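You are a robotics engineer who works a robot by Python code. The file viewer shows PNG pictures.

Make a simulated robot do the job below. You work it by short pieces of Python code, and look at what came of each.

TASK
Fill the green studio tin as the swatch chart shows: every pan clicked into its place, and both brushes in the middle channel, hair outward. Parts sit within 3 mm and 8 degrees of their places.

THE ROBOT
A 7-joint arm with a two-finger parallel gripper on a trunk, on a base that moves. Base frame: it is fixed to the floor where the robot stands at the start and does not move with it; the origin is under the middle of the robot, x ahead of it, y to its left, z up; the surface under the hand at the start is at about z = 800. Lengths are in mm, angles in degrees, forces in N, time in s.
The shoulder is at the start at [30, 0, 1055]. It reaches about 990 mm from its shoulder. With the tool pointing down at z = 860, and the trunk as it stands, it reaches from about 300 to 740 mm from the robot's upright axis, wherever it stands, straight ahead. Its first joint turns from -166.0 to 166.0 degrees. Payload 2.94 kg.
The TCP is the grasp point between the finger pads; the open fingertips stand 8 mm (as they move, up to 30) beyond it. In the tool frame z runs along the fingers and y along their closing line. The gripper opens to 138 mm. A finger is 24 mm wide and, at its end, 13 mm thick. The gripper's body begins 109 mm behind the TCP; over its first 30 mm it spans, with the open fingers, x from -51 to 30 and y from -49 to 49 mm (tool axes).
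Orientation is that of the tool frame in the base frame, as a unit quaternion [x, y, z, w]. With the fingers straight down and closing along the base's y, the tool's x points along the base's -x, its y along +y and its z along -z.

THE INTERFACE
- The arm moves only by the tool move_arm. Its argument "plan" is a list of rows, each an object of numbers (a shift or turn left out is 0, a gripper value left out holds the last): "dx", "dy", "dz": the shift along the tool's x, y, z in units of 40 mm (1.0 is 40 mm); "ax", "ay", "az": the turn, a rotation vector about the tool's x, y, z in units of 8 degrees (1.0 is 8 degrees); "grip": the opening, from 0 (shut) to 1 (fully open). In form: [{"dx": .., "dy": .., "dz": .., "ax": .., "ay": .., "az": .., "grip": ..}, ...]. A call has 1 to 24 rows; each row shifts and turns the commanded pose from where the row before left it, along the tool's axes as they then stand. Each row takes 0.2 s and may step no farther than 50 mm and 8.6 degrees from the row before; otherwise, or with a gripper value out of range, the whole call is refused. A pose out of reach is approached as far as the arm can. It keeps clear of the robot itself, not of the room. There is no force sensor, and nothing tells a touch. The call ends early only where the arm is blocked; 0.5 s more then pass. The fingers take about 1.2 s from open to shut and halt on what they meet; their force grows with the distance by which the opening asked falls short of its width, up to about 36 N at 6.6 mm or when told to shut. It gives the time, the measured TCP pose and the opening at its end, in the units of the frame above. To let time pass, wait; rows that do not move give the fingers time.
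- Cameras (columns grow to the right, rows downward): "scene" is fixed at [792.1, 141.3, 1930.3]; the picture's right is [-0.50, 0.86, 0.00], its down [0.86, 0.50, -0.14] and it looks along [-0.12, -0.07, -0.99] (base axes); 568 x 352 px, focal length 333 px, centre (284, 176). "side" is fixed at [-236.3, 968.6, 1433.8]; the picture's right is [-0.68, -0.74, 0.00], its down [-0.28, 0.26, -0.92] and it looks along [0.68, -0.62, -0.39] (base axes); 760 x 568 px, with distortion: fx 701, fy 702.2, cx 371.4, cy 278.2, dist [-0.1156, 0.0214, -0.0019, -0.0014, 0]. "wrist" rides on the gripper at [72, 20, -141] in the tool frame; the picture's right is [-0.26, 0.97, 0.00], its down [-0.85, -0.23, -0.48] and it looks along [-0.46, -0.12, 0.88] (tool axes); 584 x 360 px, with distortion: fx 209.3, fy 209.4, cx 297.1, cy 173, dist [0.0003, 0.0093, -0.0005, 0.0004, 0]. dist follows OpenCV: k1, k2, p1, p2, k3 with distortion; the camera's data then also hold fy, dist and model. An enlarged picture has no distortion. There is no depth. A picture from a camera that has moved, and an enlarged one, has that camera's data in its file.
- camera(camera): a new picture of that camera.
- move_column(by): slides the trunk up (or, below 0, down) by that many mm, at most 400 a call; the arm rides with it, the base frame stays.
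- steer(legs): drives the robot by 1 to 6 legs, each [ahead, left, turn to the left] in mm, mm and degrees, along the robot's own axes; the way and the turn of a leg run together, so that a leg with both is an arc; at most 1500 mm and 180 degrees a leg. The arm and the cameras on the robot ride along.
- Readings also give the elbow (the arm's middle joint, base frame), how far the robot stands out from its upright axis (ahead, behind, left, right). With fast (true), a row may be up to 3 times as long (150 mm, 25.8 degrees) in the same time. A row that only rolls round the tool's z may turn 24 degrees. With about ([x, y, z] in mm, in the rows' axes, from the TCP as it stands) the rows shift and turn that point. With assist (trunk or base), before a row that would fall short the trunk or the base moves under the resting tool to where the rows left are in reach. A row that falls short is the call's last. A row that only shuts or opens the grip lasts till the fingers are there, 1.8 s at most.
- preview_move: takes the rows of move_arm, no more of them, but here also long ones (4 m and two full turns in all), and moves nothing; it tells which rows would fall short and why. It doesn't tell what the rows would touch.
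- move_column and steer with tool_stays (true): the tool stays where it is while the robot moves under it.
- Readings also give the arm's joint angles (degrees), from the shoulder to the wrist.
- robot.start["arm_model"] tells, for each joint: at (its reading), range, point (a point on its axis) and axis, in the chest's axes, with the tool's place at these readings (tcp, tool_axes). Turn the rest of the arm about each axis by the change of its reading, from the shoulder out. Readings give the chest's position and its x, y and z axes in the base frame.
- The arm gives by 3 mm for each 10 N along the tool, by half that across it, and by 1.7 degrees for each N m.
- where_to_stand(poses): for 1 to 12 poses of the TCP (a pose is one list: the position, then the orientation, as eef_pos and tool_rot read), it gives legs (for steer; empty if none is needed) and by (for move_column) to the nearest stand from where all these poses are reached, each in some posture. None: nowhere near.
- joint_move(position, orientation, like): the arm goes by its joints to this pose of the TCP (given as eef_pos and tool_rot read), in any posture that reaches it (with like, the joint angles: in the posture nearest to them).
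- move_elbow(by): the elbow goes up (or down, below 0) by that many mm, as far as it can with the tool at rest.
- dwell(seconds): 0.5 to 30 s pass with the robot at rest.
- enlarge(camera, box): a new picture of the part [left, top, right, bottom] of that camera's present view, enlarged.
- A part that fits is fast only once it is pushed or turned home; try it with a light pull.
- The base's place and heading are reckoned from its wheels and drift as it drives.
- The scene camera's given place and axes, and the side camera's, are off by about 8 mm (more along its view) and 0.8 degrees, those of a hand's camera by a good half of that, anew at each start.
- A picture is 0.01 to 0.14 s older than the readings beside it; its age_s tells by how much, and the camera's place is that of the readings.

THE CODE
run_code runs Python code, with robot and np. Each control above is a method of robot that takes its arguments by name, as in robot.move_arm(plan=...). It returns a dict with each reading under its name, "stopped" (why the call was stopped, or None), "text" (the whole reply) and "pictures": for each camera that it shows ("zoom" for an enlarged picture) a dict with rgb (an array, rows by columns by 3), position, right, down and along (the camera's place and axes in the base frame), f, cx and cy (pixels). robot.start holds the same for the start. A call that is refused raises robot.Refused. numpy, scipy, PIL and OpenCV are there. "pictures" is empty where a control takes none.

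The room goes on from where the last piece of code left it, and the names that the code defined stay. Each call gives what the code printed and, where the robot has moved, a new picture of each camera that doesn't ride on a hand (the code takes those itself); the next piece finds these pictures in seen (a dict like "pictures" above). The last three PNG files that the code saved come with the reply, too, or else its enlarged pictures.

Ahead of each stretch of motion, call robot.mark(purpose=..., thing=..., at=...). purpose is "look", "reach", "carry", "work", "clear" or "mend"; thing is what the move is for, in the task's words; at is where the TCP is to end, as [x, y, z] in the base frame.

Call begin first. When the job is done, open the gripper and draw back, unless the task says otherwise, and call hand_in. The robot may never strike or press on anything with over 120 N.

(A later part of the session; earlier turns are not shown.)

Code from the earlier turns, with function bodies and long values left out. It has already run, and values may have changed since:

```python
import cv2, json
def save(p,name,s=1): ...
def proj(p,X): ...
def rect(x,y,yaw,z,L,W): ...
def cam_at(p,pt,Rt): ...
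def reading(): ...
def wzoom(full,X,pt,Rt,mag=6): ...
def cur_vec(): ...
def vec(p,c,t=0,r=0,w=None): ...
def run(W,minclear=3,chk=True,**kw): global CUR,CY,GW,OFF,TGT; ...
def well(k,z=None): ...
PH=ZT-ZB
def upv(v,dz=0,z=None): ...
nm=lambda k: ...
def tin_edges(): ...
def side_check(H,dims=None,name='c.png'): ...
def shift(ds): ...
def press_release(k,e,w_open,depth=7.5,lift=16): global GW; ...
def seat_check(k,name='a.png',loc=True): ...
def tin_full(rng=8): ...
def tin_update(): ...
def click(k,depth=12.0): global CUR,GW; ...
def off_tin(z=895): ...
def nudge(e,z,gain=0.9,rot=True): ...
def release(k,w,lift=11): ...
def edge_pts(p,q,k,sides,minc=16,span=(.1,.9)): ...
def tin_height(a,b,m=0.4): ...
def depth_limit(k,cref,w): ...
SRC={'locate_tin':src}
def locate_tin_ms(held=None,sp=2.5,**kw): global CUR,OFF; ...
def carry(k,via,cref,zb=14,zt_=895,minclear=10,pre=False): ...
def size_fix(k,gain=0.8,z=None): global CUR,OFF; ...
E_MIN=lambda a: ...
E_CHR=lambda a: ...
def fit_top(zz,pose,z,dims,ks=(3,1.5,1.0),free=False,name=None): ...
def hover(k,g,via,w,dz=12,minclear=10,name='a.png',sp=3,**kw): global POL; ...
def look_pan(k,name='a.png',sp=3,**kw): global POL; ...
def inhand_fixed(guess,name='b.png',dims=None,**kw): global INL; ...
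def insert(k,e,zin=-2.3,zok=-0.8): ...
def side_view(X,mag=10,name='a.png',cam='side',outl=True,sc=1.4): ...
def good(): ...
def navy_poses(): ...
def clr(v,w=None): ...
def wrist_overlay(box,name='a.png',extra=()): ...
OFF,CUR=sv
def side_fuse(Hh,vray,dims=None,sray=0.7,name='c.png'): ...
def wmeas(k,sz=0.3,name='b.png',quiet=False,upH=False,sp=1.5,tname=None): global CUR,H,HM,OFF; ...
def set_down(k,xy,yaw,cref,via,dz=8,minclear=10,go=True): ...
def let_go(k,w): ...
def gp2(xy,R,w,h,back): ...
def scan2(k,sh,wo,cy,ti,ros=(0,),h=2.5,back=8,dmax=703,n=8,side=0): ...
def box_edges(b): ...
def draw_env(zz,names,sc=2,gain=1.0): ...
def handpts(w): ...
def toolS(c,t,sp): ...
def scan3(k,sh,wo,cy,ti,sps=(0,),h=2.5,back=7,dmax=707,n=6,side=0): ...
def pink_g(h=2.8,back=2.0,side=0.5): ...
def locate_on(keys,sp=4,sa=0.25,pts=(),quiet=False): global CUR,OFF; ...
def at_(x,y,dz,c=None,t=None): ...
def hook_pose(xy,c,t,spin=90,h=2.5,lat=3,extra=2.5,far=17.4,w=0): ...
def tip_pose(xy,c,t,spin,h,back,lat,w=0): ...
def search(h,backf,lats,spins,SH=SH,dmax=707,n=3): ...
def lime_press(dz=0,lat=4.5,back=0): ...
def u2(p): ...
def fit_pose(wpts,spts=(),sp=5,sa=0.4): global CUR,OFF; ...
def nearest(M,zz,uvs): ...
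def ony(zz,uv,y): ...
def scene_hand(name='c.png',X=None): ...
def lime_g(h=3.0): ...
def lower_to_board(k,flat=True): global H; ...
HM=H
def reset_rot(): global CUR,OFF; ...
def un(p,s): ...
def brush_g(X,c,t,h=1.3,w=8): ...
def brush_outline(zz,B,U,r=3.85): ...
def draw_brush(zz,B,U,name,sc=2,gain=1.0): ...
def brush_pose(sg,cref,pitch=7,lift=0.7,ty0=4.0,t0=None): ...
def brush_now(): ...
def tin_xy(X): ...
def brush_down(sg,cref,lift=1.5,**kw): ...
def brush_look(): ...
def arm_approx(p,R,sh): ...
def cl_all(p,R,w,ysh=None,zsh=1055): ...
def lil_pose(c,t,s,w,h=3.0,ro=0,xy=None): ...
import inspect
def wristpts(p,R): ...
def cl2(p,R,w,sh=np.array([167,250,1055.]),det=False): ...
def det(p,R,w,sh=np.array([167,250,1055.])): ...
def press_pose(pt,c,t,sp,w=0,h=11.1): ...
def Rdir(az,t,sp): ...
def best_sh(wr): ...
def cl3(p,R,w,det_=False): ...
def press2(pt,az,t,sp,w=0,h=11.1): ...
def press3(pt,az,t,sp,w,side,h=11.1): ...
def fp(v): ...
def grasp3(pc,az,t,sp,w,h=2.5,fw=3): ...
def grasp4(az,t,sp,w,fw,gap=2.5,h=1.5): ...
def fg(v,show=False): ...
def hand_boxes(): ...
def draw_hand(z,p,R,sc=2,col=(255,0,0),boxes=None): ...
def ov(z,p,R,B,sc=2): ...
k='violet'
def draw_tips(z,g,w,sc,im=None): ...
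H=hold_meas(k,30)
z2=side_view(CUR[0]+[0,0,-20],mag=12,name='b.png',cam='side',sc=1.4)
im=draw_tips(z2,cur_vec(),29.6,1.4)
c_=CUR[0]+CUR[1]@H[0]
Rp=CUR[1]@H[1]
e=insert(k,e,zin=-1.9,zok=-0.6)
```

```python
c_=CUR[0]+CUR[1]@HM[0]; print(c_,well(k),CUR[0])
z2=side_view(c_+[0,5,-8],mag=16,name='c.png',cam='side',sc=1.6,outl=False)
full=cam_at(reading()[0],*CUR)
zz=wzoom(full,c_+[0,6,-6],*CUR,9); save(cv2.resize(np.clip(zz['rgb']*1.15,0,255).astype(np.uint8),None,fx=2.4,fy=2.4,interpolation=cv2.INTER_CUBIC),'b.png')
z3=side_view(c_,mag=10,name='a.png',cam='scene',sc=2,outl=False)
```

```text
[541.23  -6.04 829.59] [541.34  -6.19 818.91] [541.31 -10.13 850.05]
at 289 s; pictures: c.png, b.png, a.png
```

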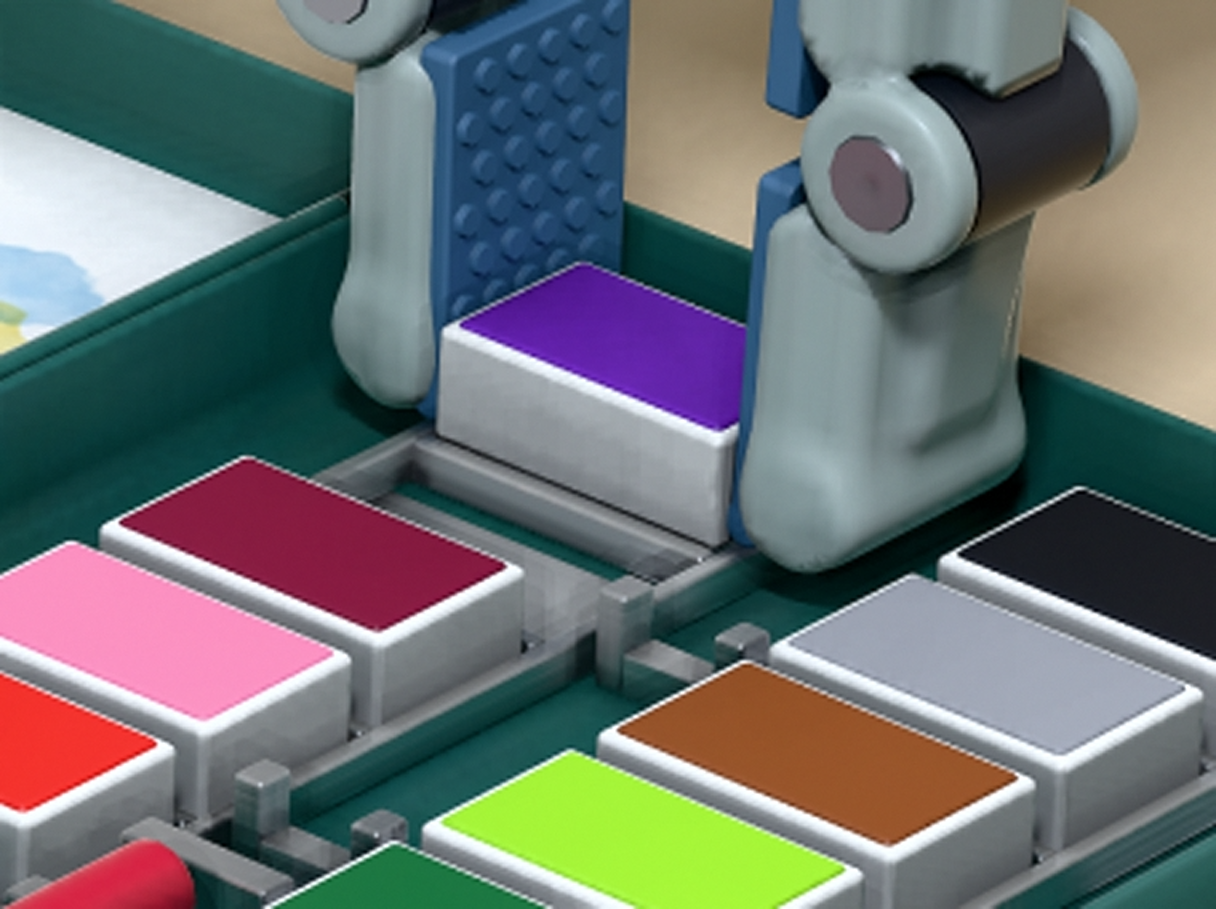

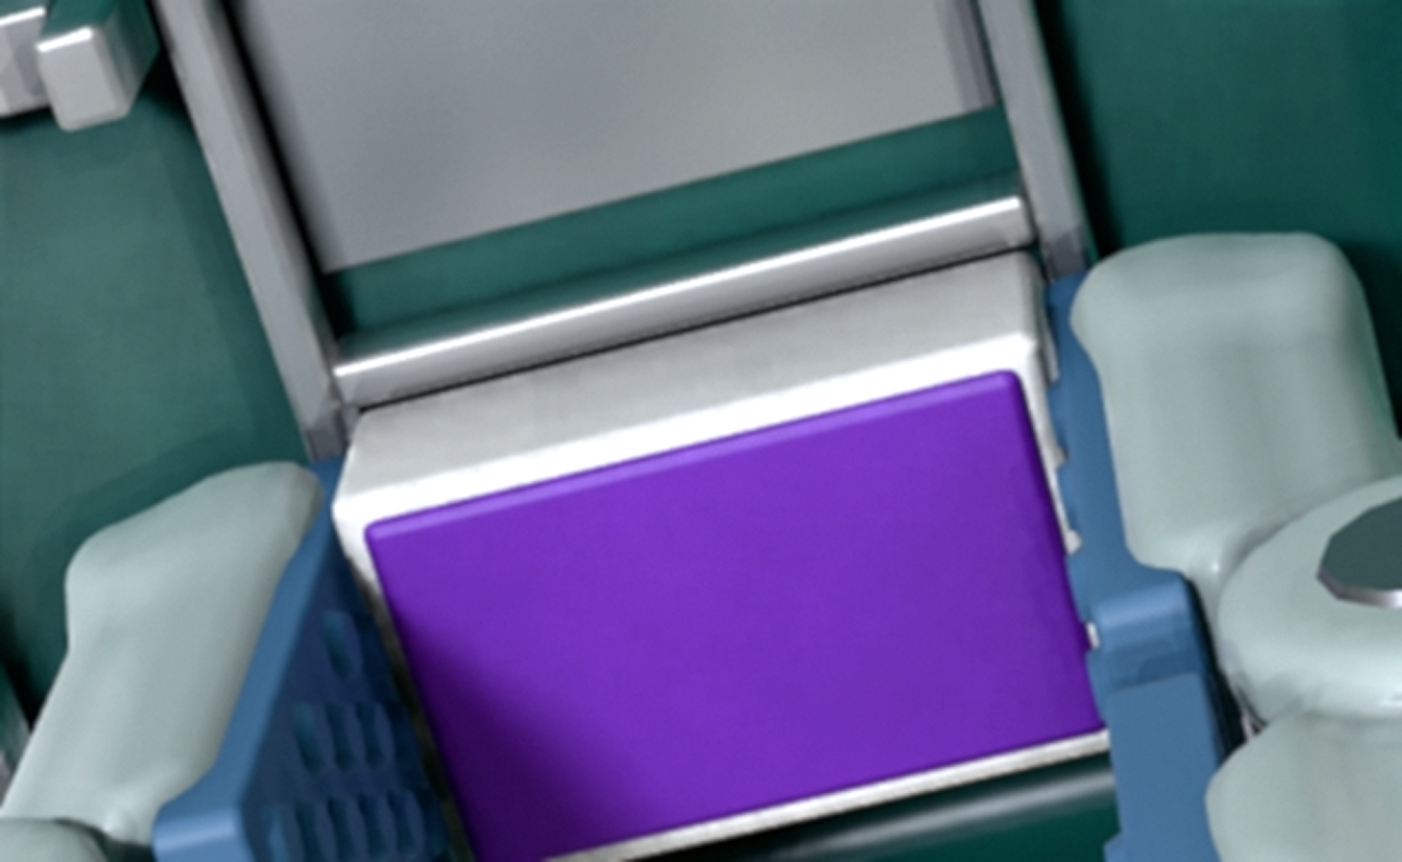

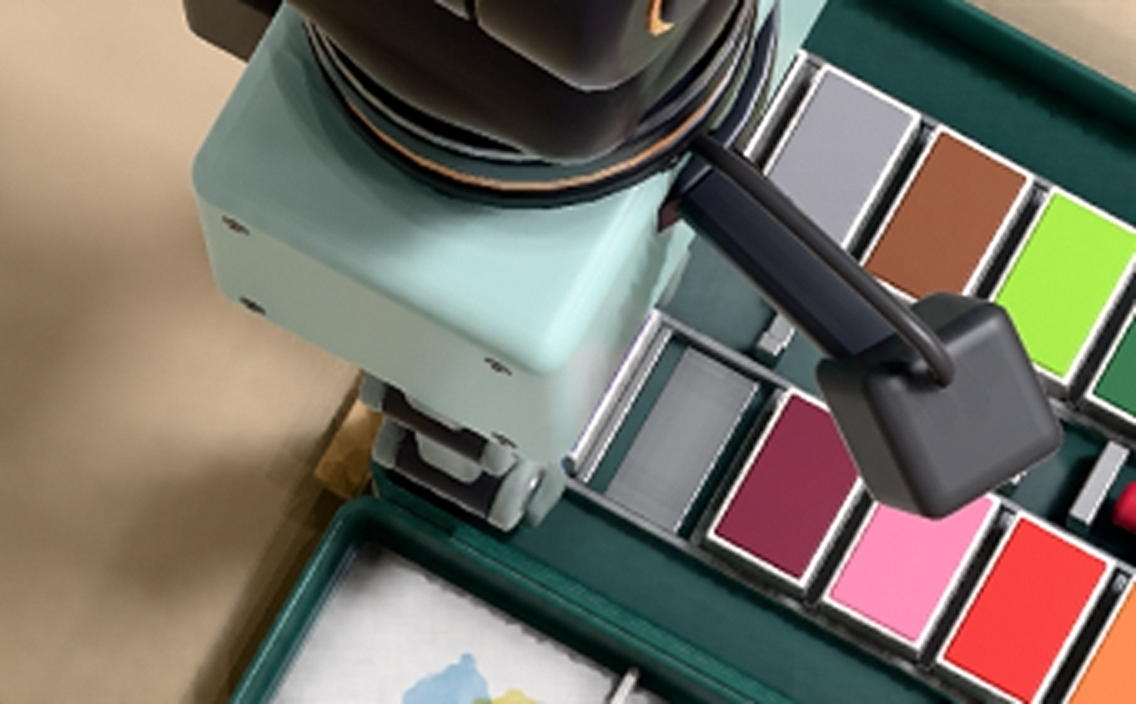

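```python
robot.mark(purpose='mend',thing=nm(k),at=list(CUR[0]+[0,-0.3,1]))
c0=cur_vec(); tg=c0.copy(); tg[:3]+=[0,0.5,4.6]; tg[3]-=0.5
run(np.array([(c0+tg)/2,tg]),chk=False); e=wmeas(k,sp=2.5); good()
```

```text
t=289.6 [541.8, -9.4, 852.0] w 29.6 q [  2  18   0 127   1  35  86] 
  reading-target [ 0.37  0.36 -2.47  0.12 -0.11  0.02]
  in hand [ 4.1   0.03 20.47] change [ 0.06  0.03 -0.15 -0.12 -0.02  0.  ] inliers [21, 20, 21]
  located [541.16 -11.12 850.31] [ 1.19 -0.05  0.06] shift [-0.15 -1.49 -4.35] sd [0.16 0.15 0.33] seated 8 edges x/y 76 8 mad 0.15
  side: along wrist ray -0.10 sens 0.56 inl 31/31 [21  0 10  0]
  >> violet bottom rel. well [-0.22 -0.72  0.64  0.01  0.04  0.61]
at 290 s; pictures: scene, side, b.png, c.png
```

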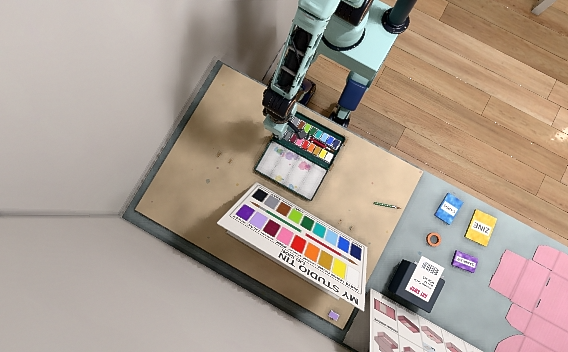

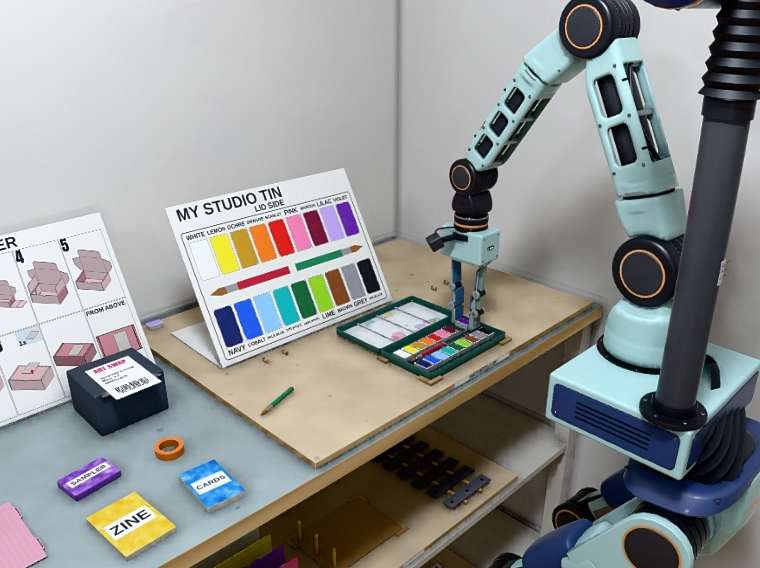

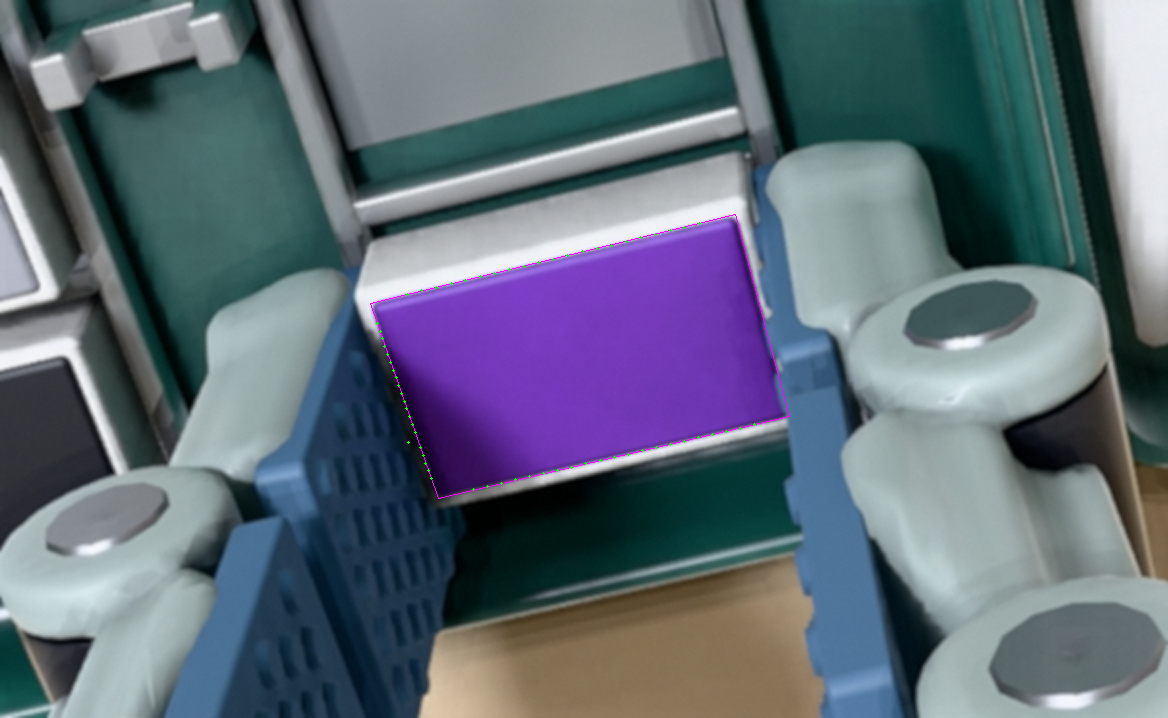

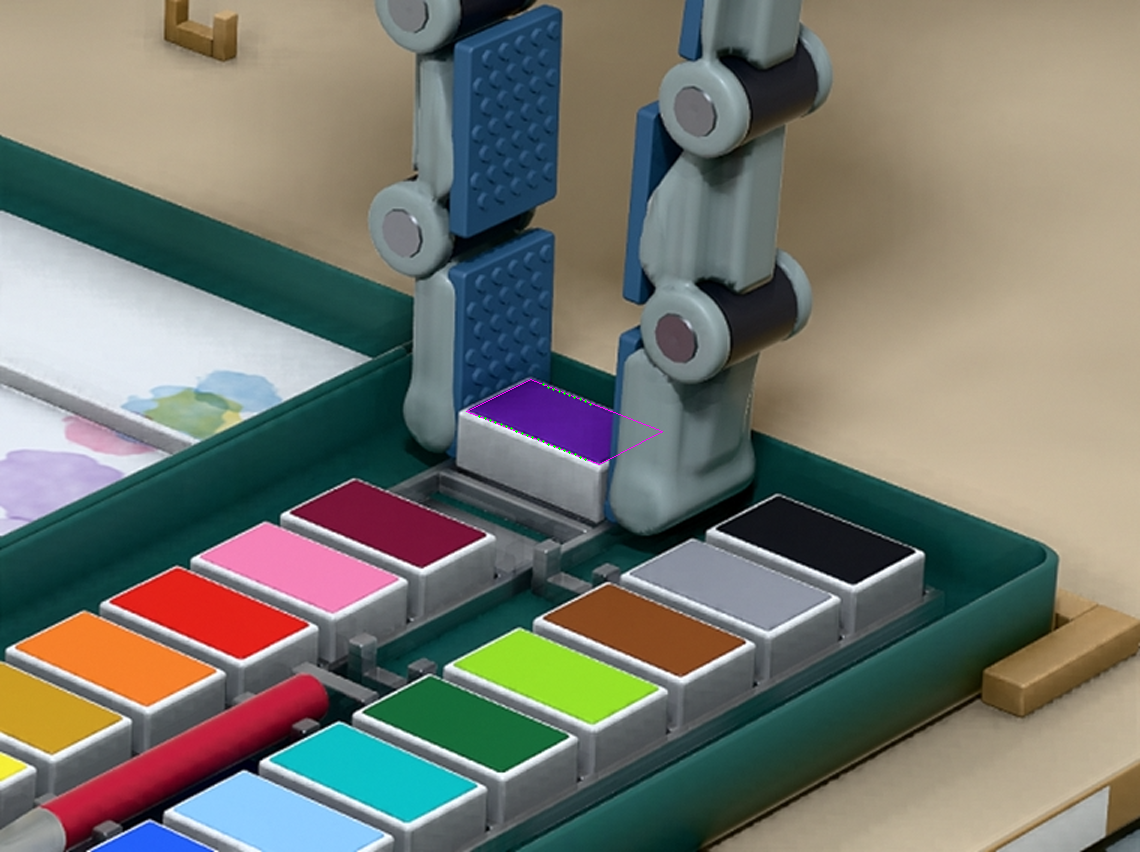

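```python
robot.mark(purpose='carry',thing=nm(k),at=list(CUR[0]+[0,0.4,-2.2]))
shift([(0.15,0.42,0),(0,0,-1.1),(0,0,-1.1)]); CUR=(CUR[0]+[0.15,0.42,-2.2],CUR[1]); e=wmeas(k,sp=2); good()
```

```text
t=290.4 [541.8, -9.4, 851.9] w 29.6 q [  2  18   0 127   1  35  87] 
  in hand [ 4.1   0.02 20.46] change [ 0.07  0.03 -0.15 -0.12 -0.01  0.  ] inliers [21, 21, 21]
  located [541.17 -11.17 850.31] [ 0.84 -0.22  0.04] shift [ 0.02 -0.12  0.08] sd [0.16 0.16 0.34] seated 8 edges x/y 75 8 mad 0.14
  side: along wrist ray -0.03 sens 0.56 inl 31/31 [21  0 10  0]
  >> violet bottom rel. well [-0.15 -0.85  0.61 -0.33  0.03  0.77]
at 290 s; pictures: scene, side, b.png, c.png
```

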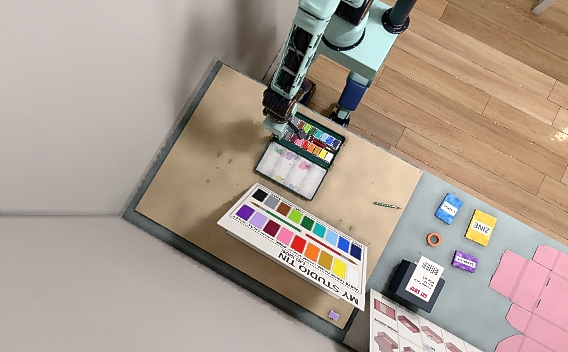

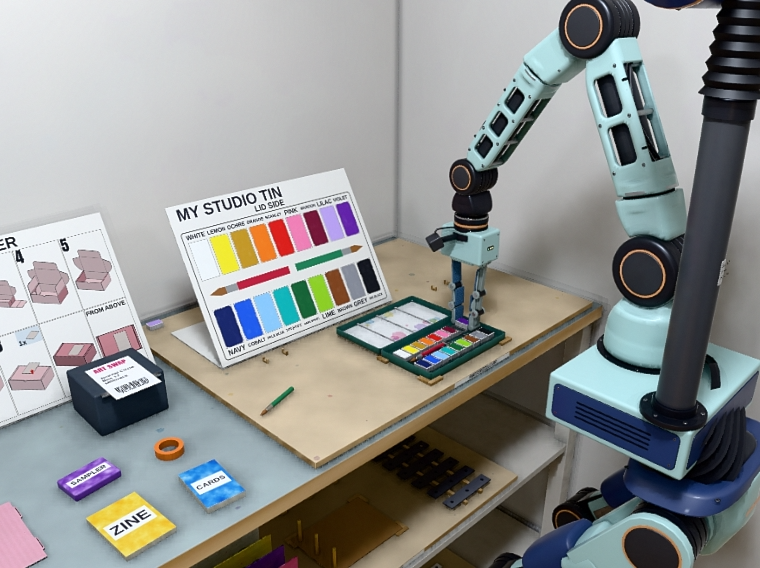

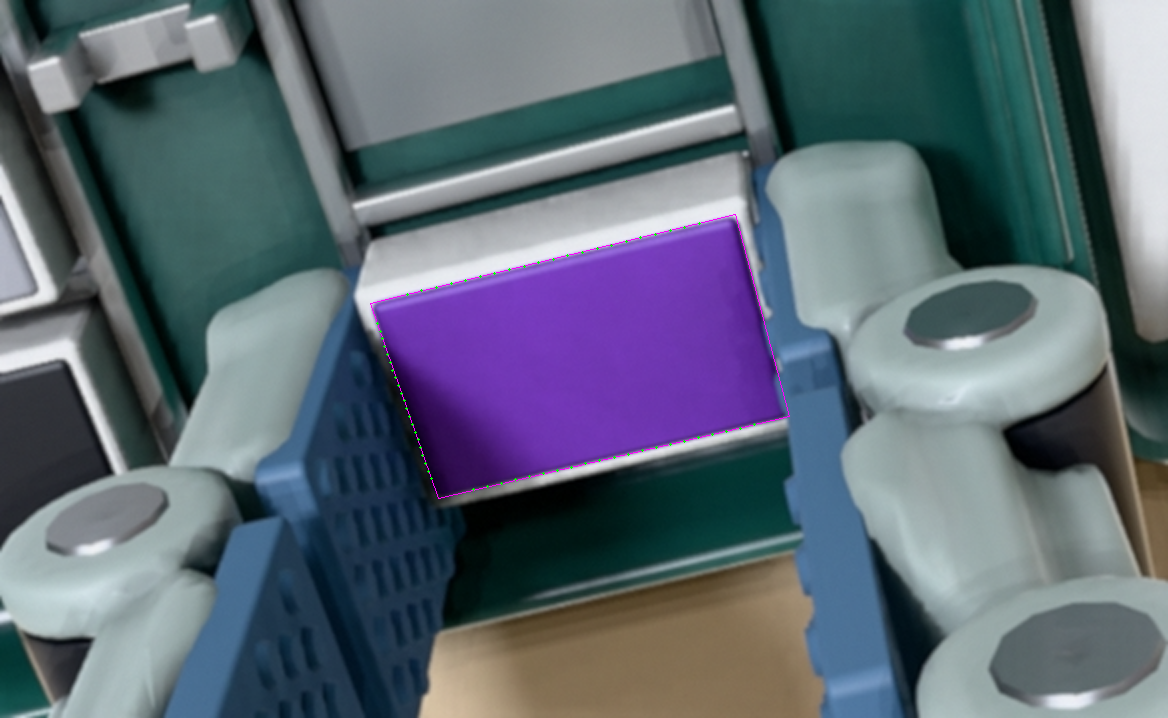

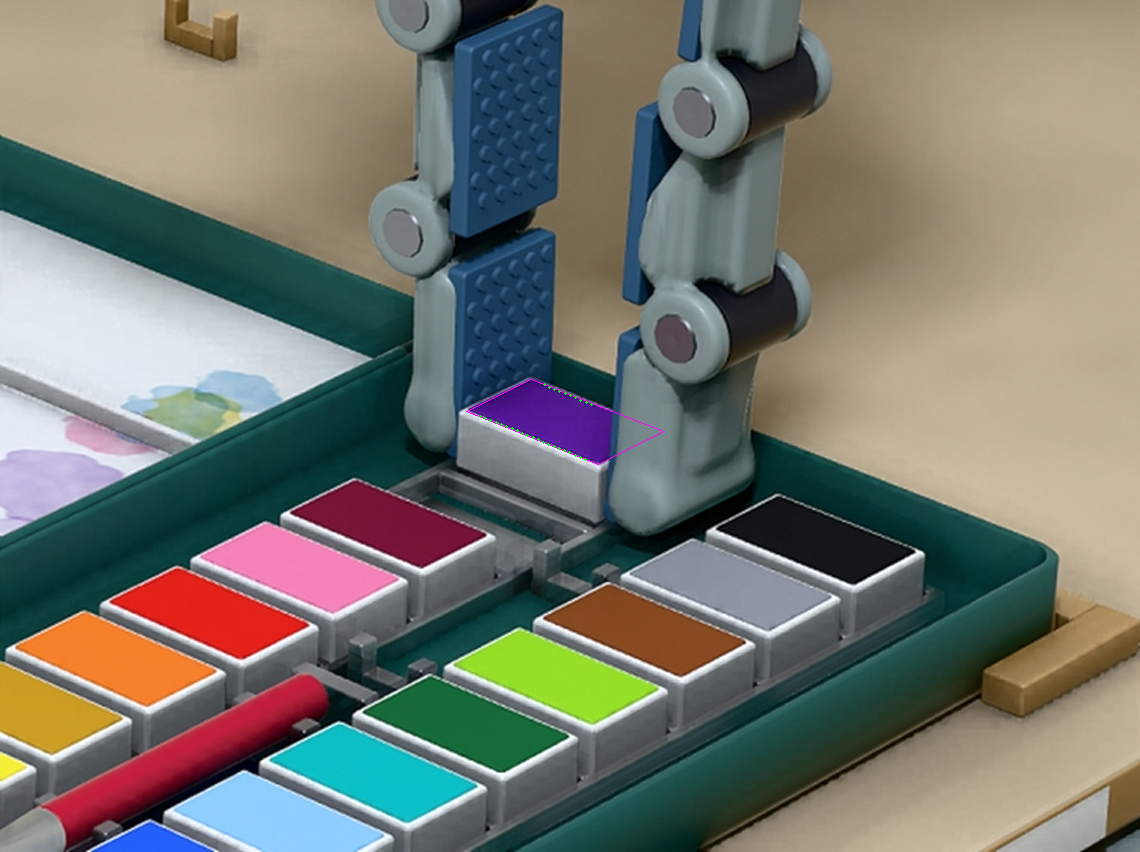

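```python
robot.mark(purpose='mend',thing=nm(k),at=list(CUR[0]+[0,0.7,0.5]))
shift([(0,0.1,1.6),(0,0.2,1.4)]); CUR=(CUR[0]+[0,0.7,0.6],CUR[1]); e=wmeas(k,sp=2); good()
```

```text
t=291.2 [541.2, -9.5, 852.8] w 29.6 q [  2  18   0 127   1  35  86] 
  in hand [ 4.1   0.02 20.46] change [ 0.07  0.03 -0.15 -0.12 -0.01  0.  ] inliers [21, 21, 21]
  located [541.   -11.17 851.22] [ 0.82 -0.13  0.09] shift [-0.58  1.64  1.43] sd [0.16 0.15 0.33] seated 8 edges x/y 76 8 mad 0.15
  side: along wrist ray -0.03 sens 0.56 inl 31/31 [21  0 10  0]
  >> violet bottom rel. well [-0.34 -0.81  1.53 -0.35  0.08  0.69]
at 291 s; pictures: scene, side, b.png, c.png
```

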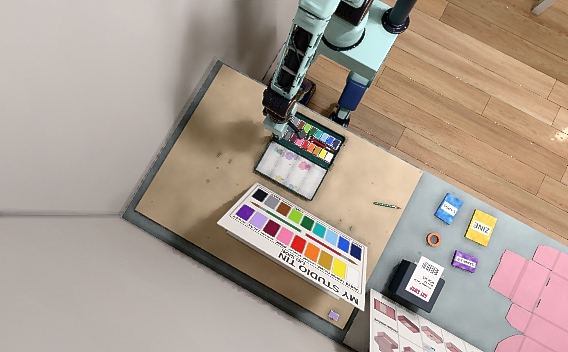

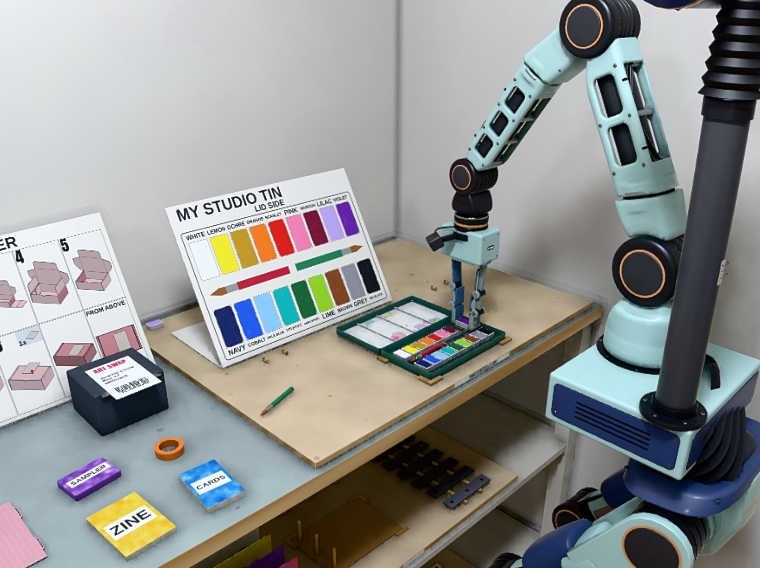

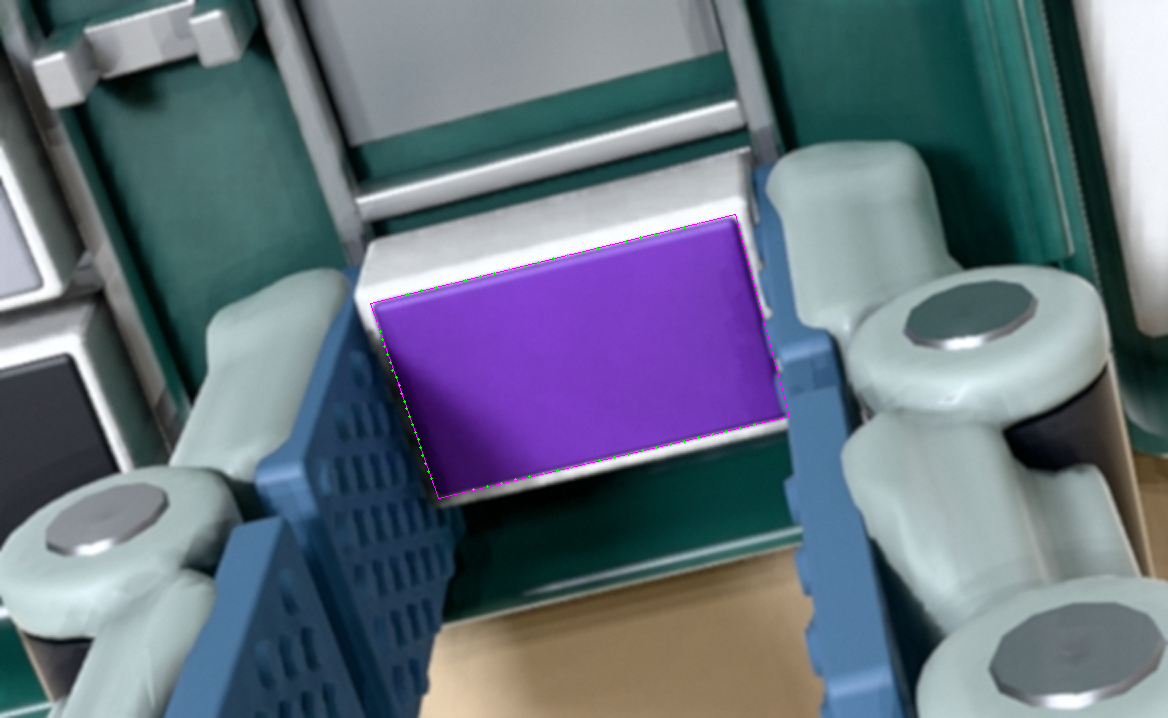

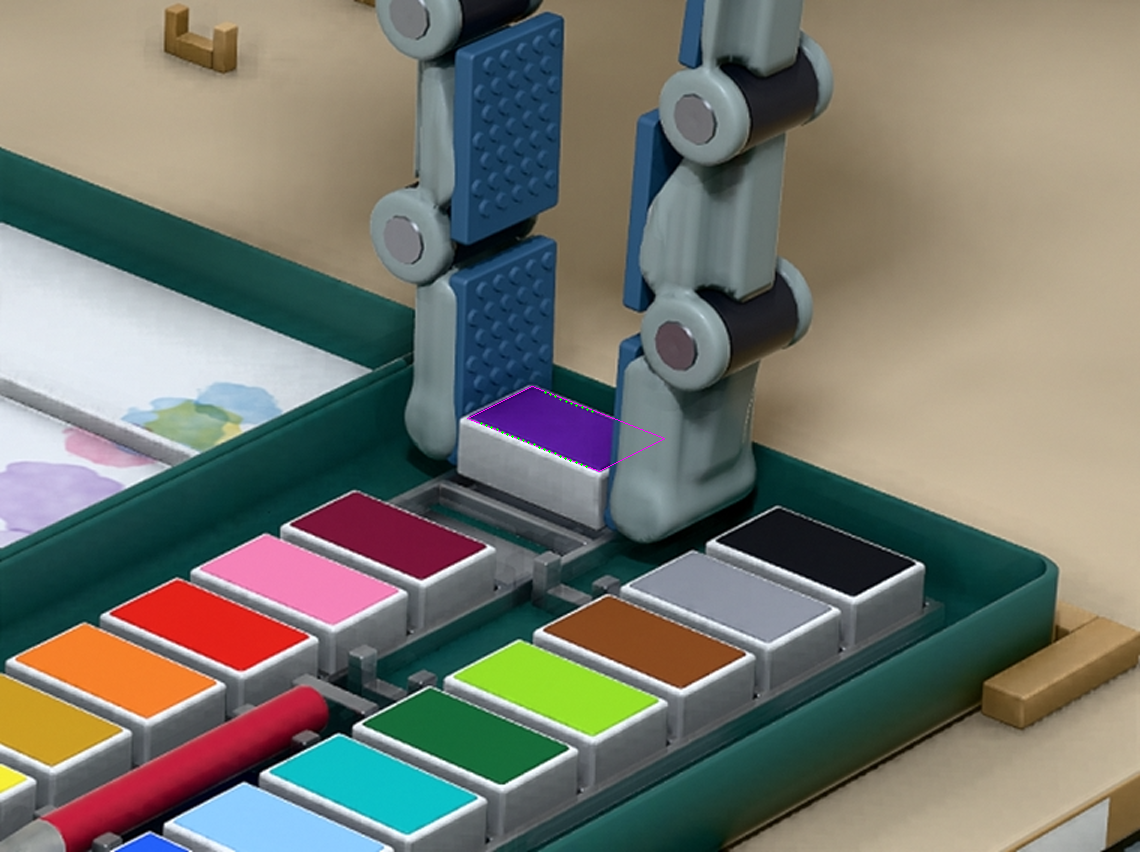

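```python
shift([(0.25,0.65,0)]); CUR=(CUR[0]+[0.25,0.65,0],CUR[1]); e=wmeas(k,sp=2); good()
```

```text
t=291.8 [540.7, -9.0, 852.1] w 29.6 q [  1  18   0 127   1  35  87] 
  in hand [ 4.1   0.03 20.47] change [ 0.06  0.03 -0.15 -0.12 -0.02  0.  ] inliers [21, 21, 21]
  located [541.43  -9.57 851.29] [ 0.83 -0.16  0.04] shift [ 0.4  -1.35 -0.84] sd [0.15 0.16 0.34] seated 8 edges x/y 78 7 mad 0.15
  side: along wrist ray -0.46 sens 0.56 inl 31/31 [21  0 10  0]
  >> violet bottom rel. well [ 0.13  0.84  1.75 -0.35  0.03  0.72]
at 292 s; pictures: scene, side, b.png, c.png
```

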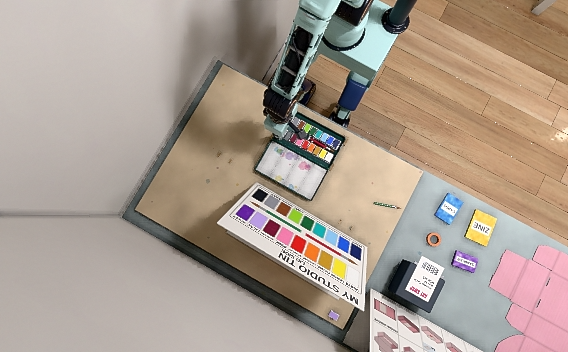

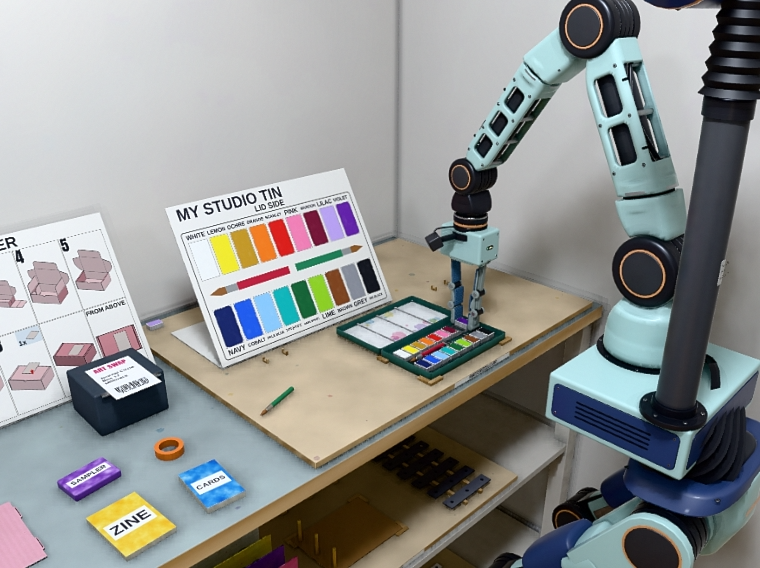

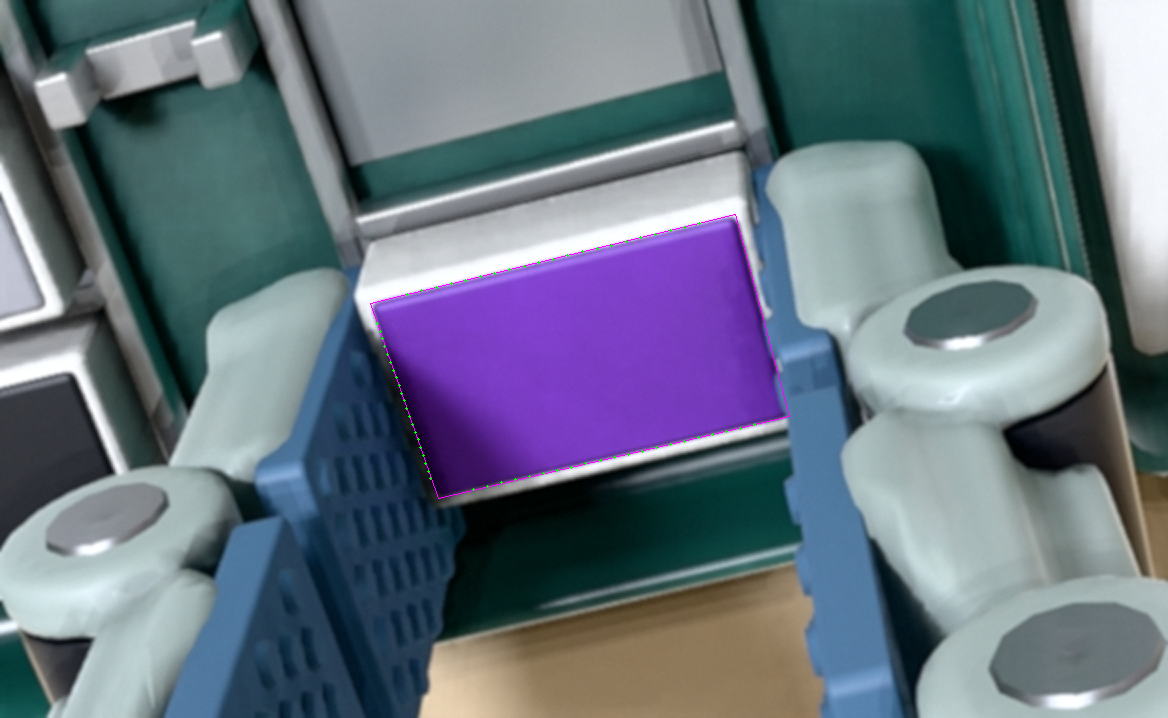

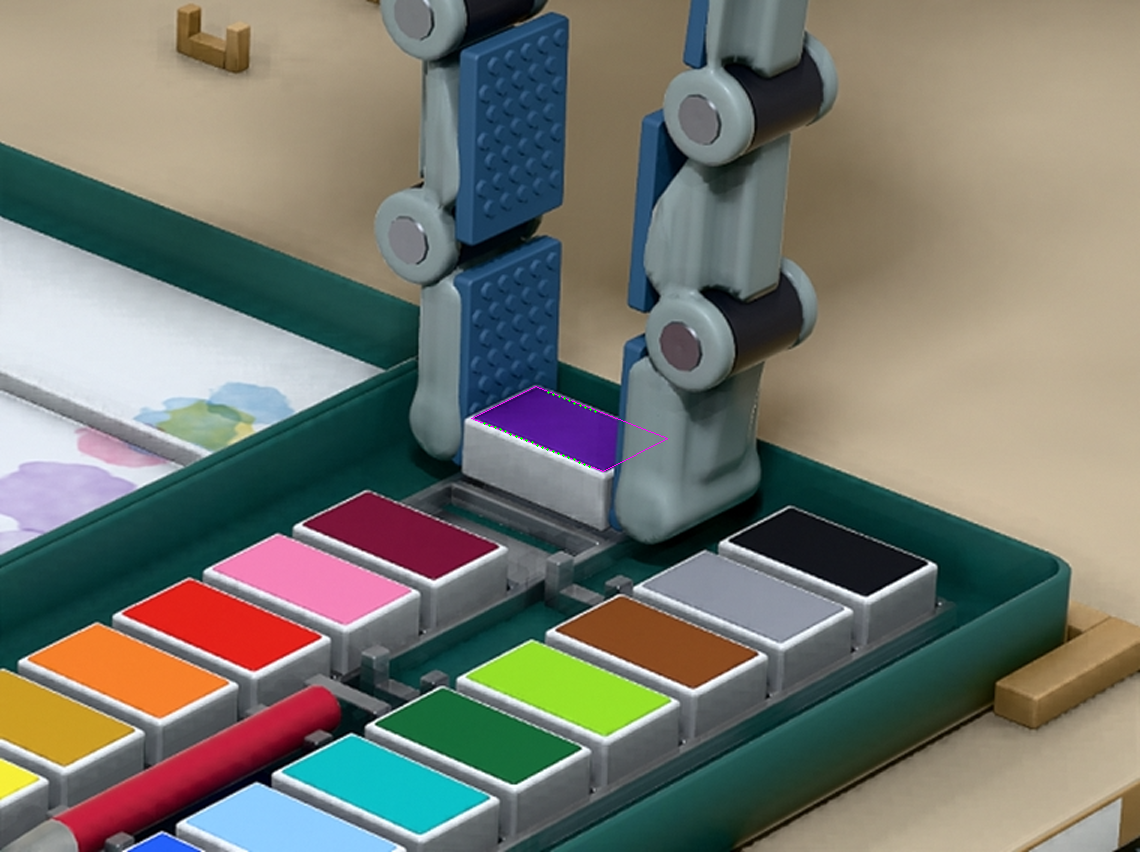

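```python
robot.mark(purpose='carry',thing=nm(k),at=list(CUR[0]+[0,-0.9,-3.2]))
shift([(0,0,-1.9),(0,-0.5,-0.2),(0,-0.5,-0.3),(0,-0.5,-0.4),(0,0,-0.6)]); CUR=(CUR[0]+[0,-0.9,-3],CUR[1]); e=wmeas(k,sp=2); good()
```

```text
t=292.8 [542.4, -9.4, 850.7] w 29.6 q [  2  18   0 127   1  35  86] 
  in hand [ 4.1   0.02 20.46] change [ 0.07  0.03 -0.15 -0.12 -0.01  0.  ] inliers [21, 20, 21]
  located [541.05 -11.25 850.23] [ 0.84 -0.04  0.14] shift [-0.06  0.89 -0.21] sd [0.16 0.15 0.33] seated 8 edges x/y 76 8 mad 0.14
  side: along wrist ray -0.17 sens 0.56 inl 31/31 [21  0 10  0]
  >> violet bottom rel. well [-0.31 -0.81  0.6  -0.32  0.12  0.61]
at 293 s; pictures: scene, side, b.png, c.png
```

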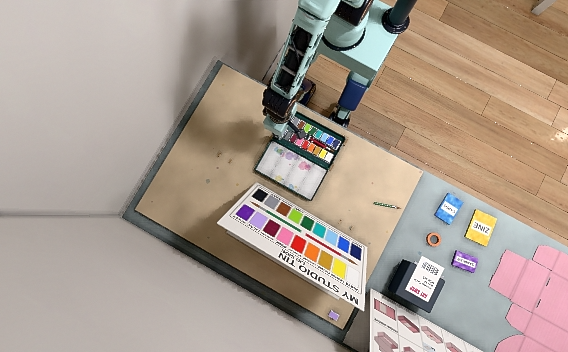

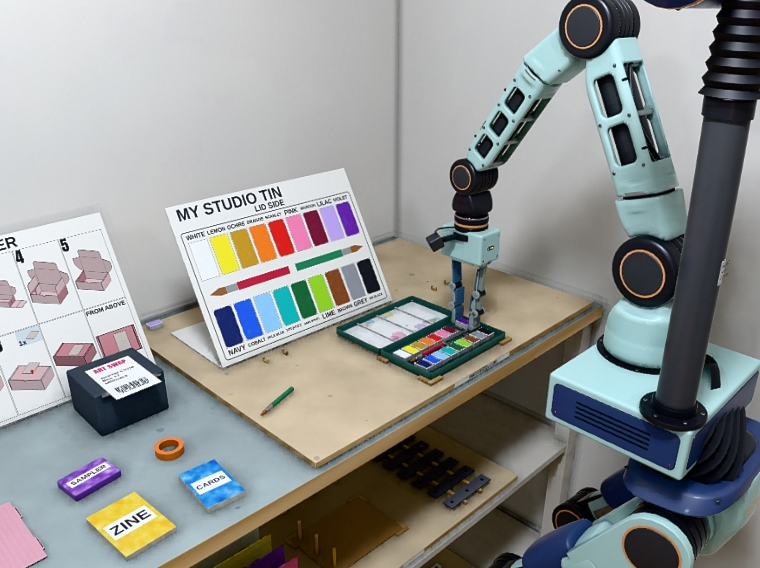

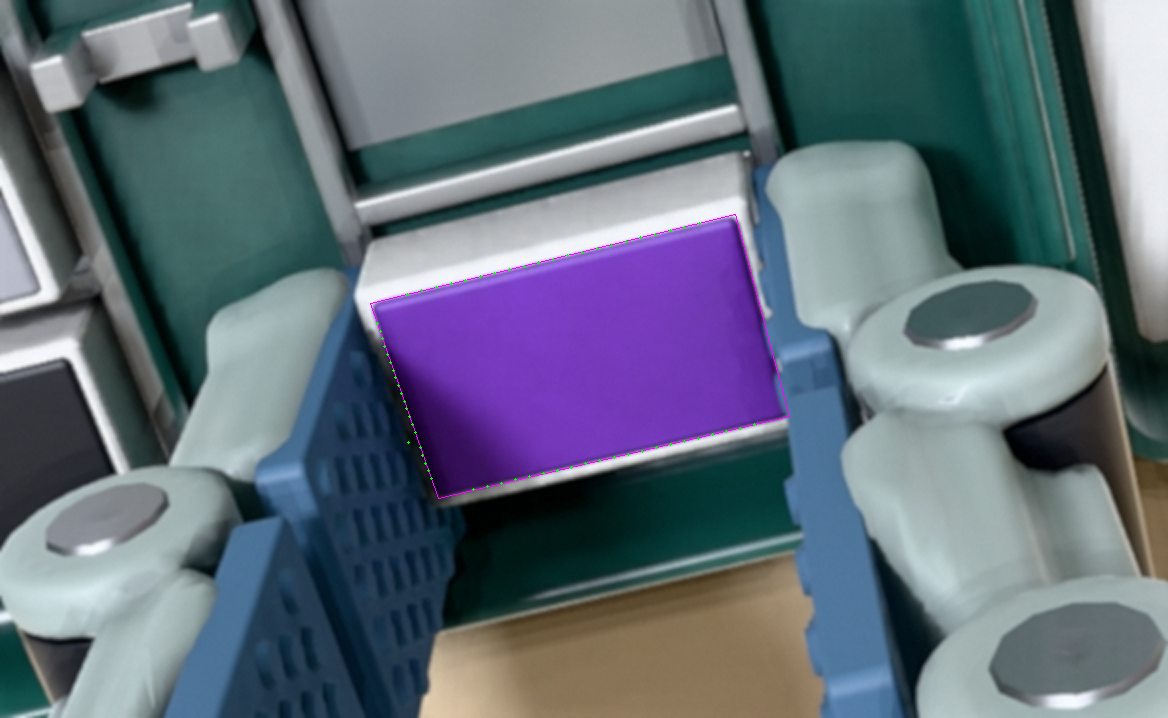

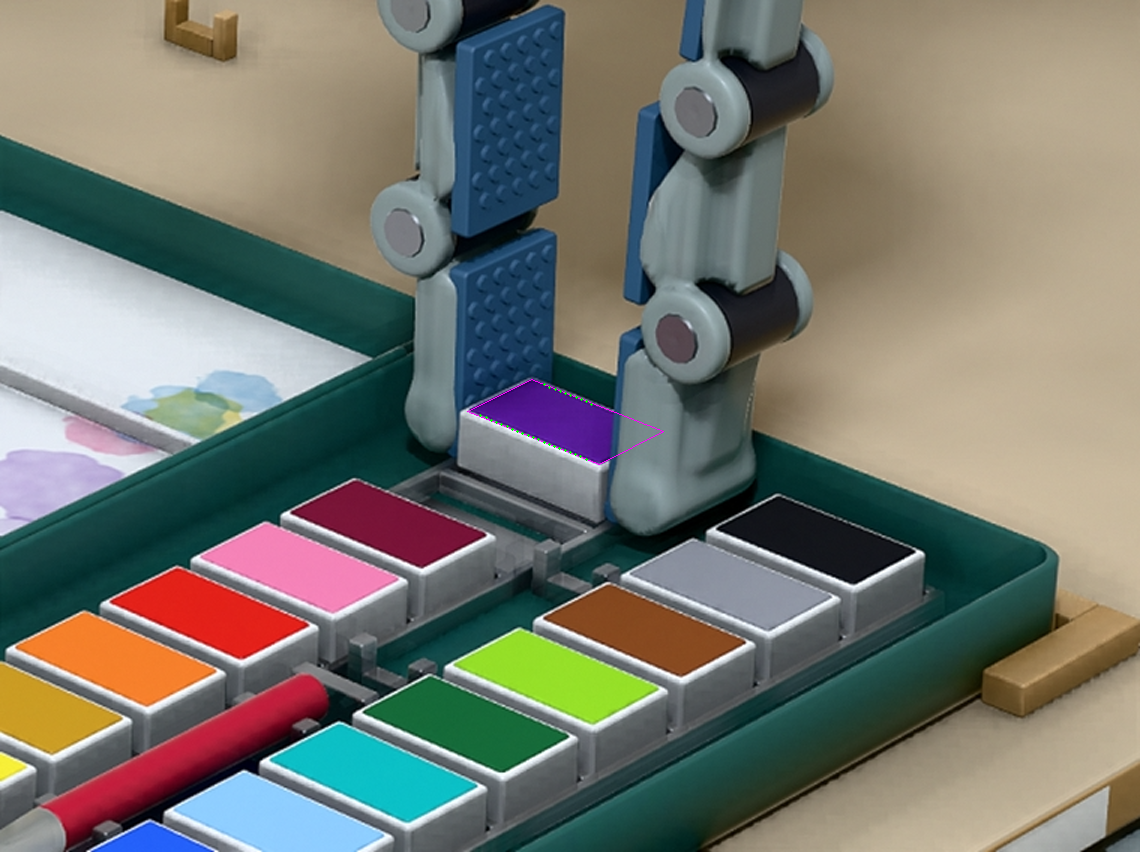

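```python
robot.mark(purpose='mend',thing=nm(k),at=list(CUR[0]+[0.2,0.7,0]))
shift([(0.1,0.3,1.2),(0.2,0.6,0)]); CUR=(CUR[0]+[0.2,0.5,0],CUR[1]); e=wmeas(k,sp=2,quiet=True); good()
for i in range(3):
    if e[1]>-0.38: break
    shift([(0,0.35,0)]); e=wmeas(k,sp=2,quiet=True); good()
```

```text
t=293.3 [542.5, -9.4, 850.7] w 29.6 q [  2  18   0 127   1  35  86] 
  side: along wrist ray -0.10 sens 0.56 inl 31/31 [21  0 10  0]
  >> violet bottom rel. well [-0.32 -0.82  0.63 -0.32  0.15  0.64]
t=293.7 [542.5, -9.4, 850.7] w 29.6 q [  2  18   0 127   1  35  86] 
  side: along wrist ray -0.02 sens 0.56 inl 31/31 [21  0 10  0]
  >> violet bottom rel. well [-0.32 -0.83  0.66 -0.32  0.17  0.73]
t=294.1 [542.5, -9.3, 850.7] w 29.6 q [  1  18  -1 127   1  35  87] 
  side: along wrist ray -0.10 sens 0.56 inl 31/31 [21  0 10  0]
  >> violet bottom rel. well [-0.35 -0.82  0.6  -0.34  0.17  0.82]
t=294.4 [542.5, -9.3, 850.6] w 29.6 q [  1  18  -1 127   1  35  87] 
  side: along wrist ray -0.07 sens 0.56 inl 31/31 [21  0 10  0]
  >> violet bottom rel. well [-0.31 -0.77  0.61 -0.36  0.19  0.9 ]
at 294 s; pictures: scene, side, b.png, c.png
```

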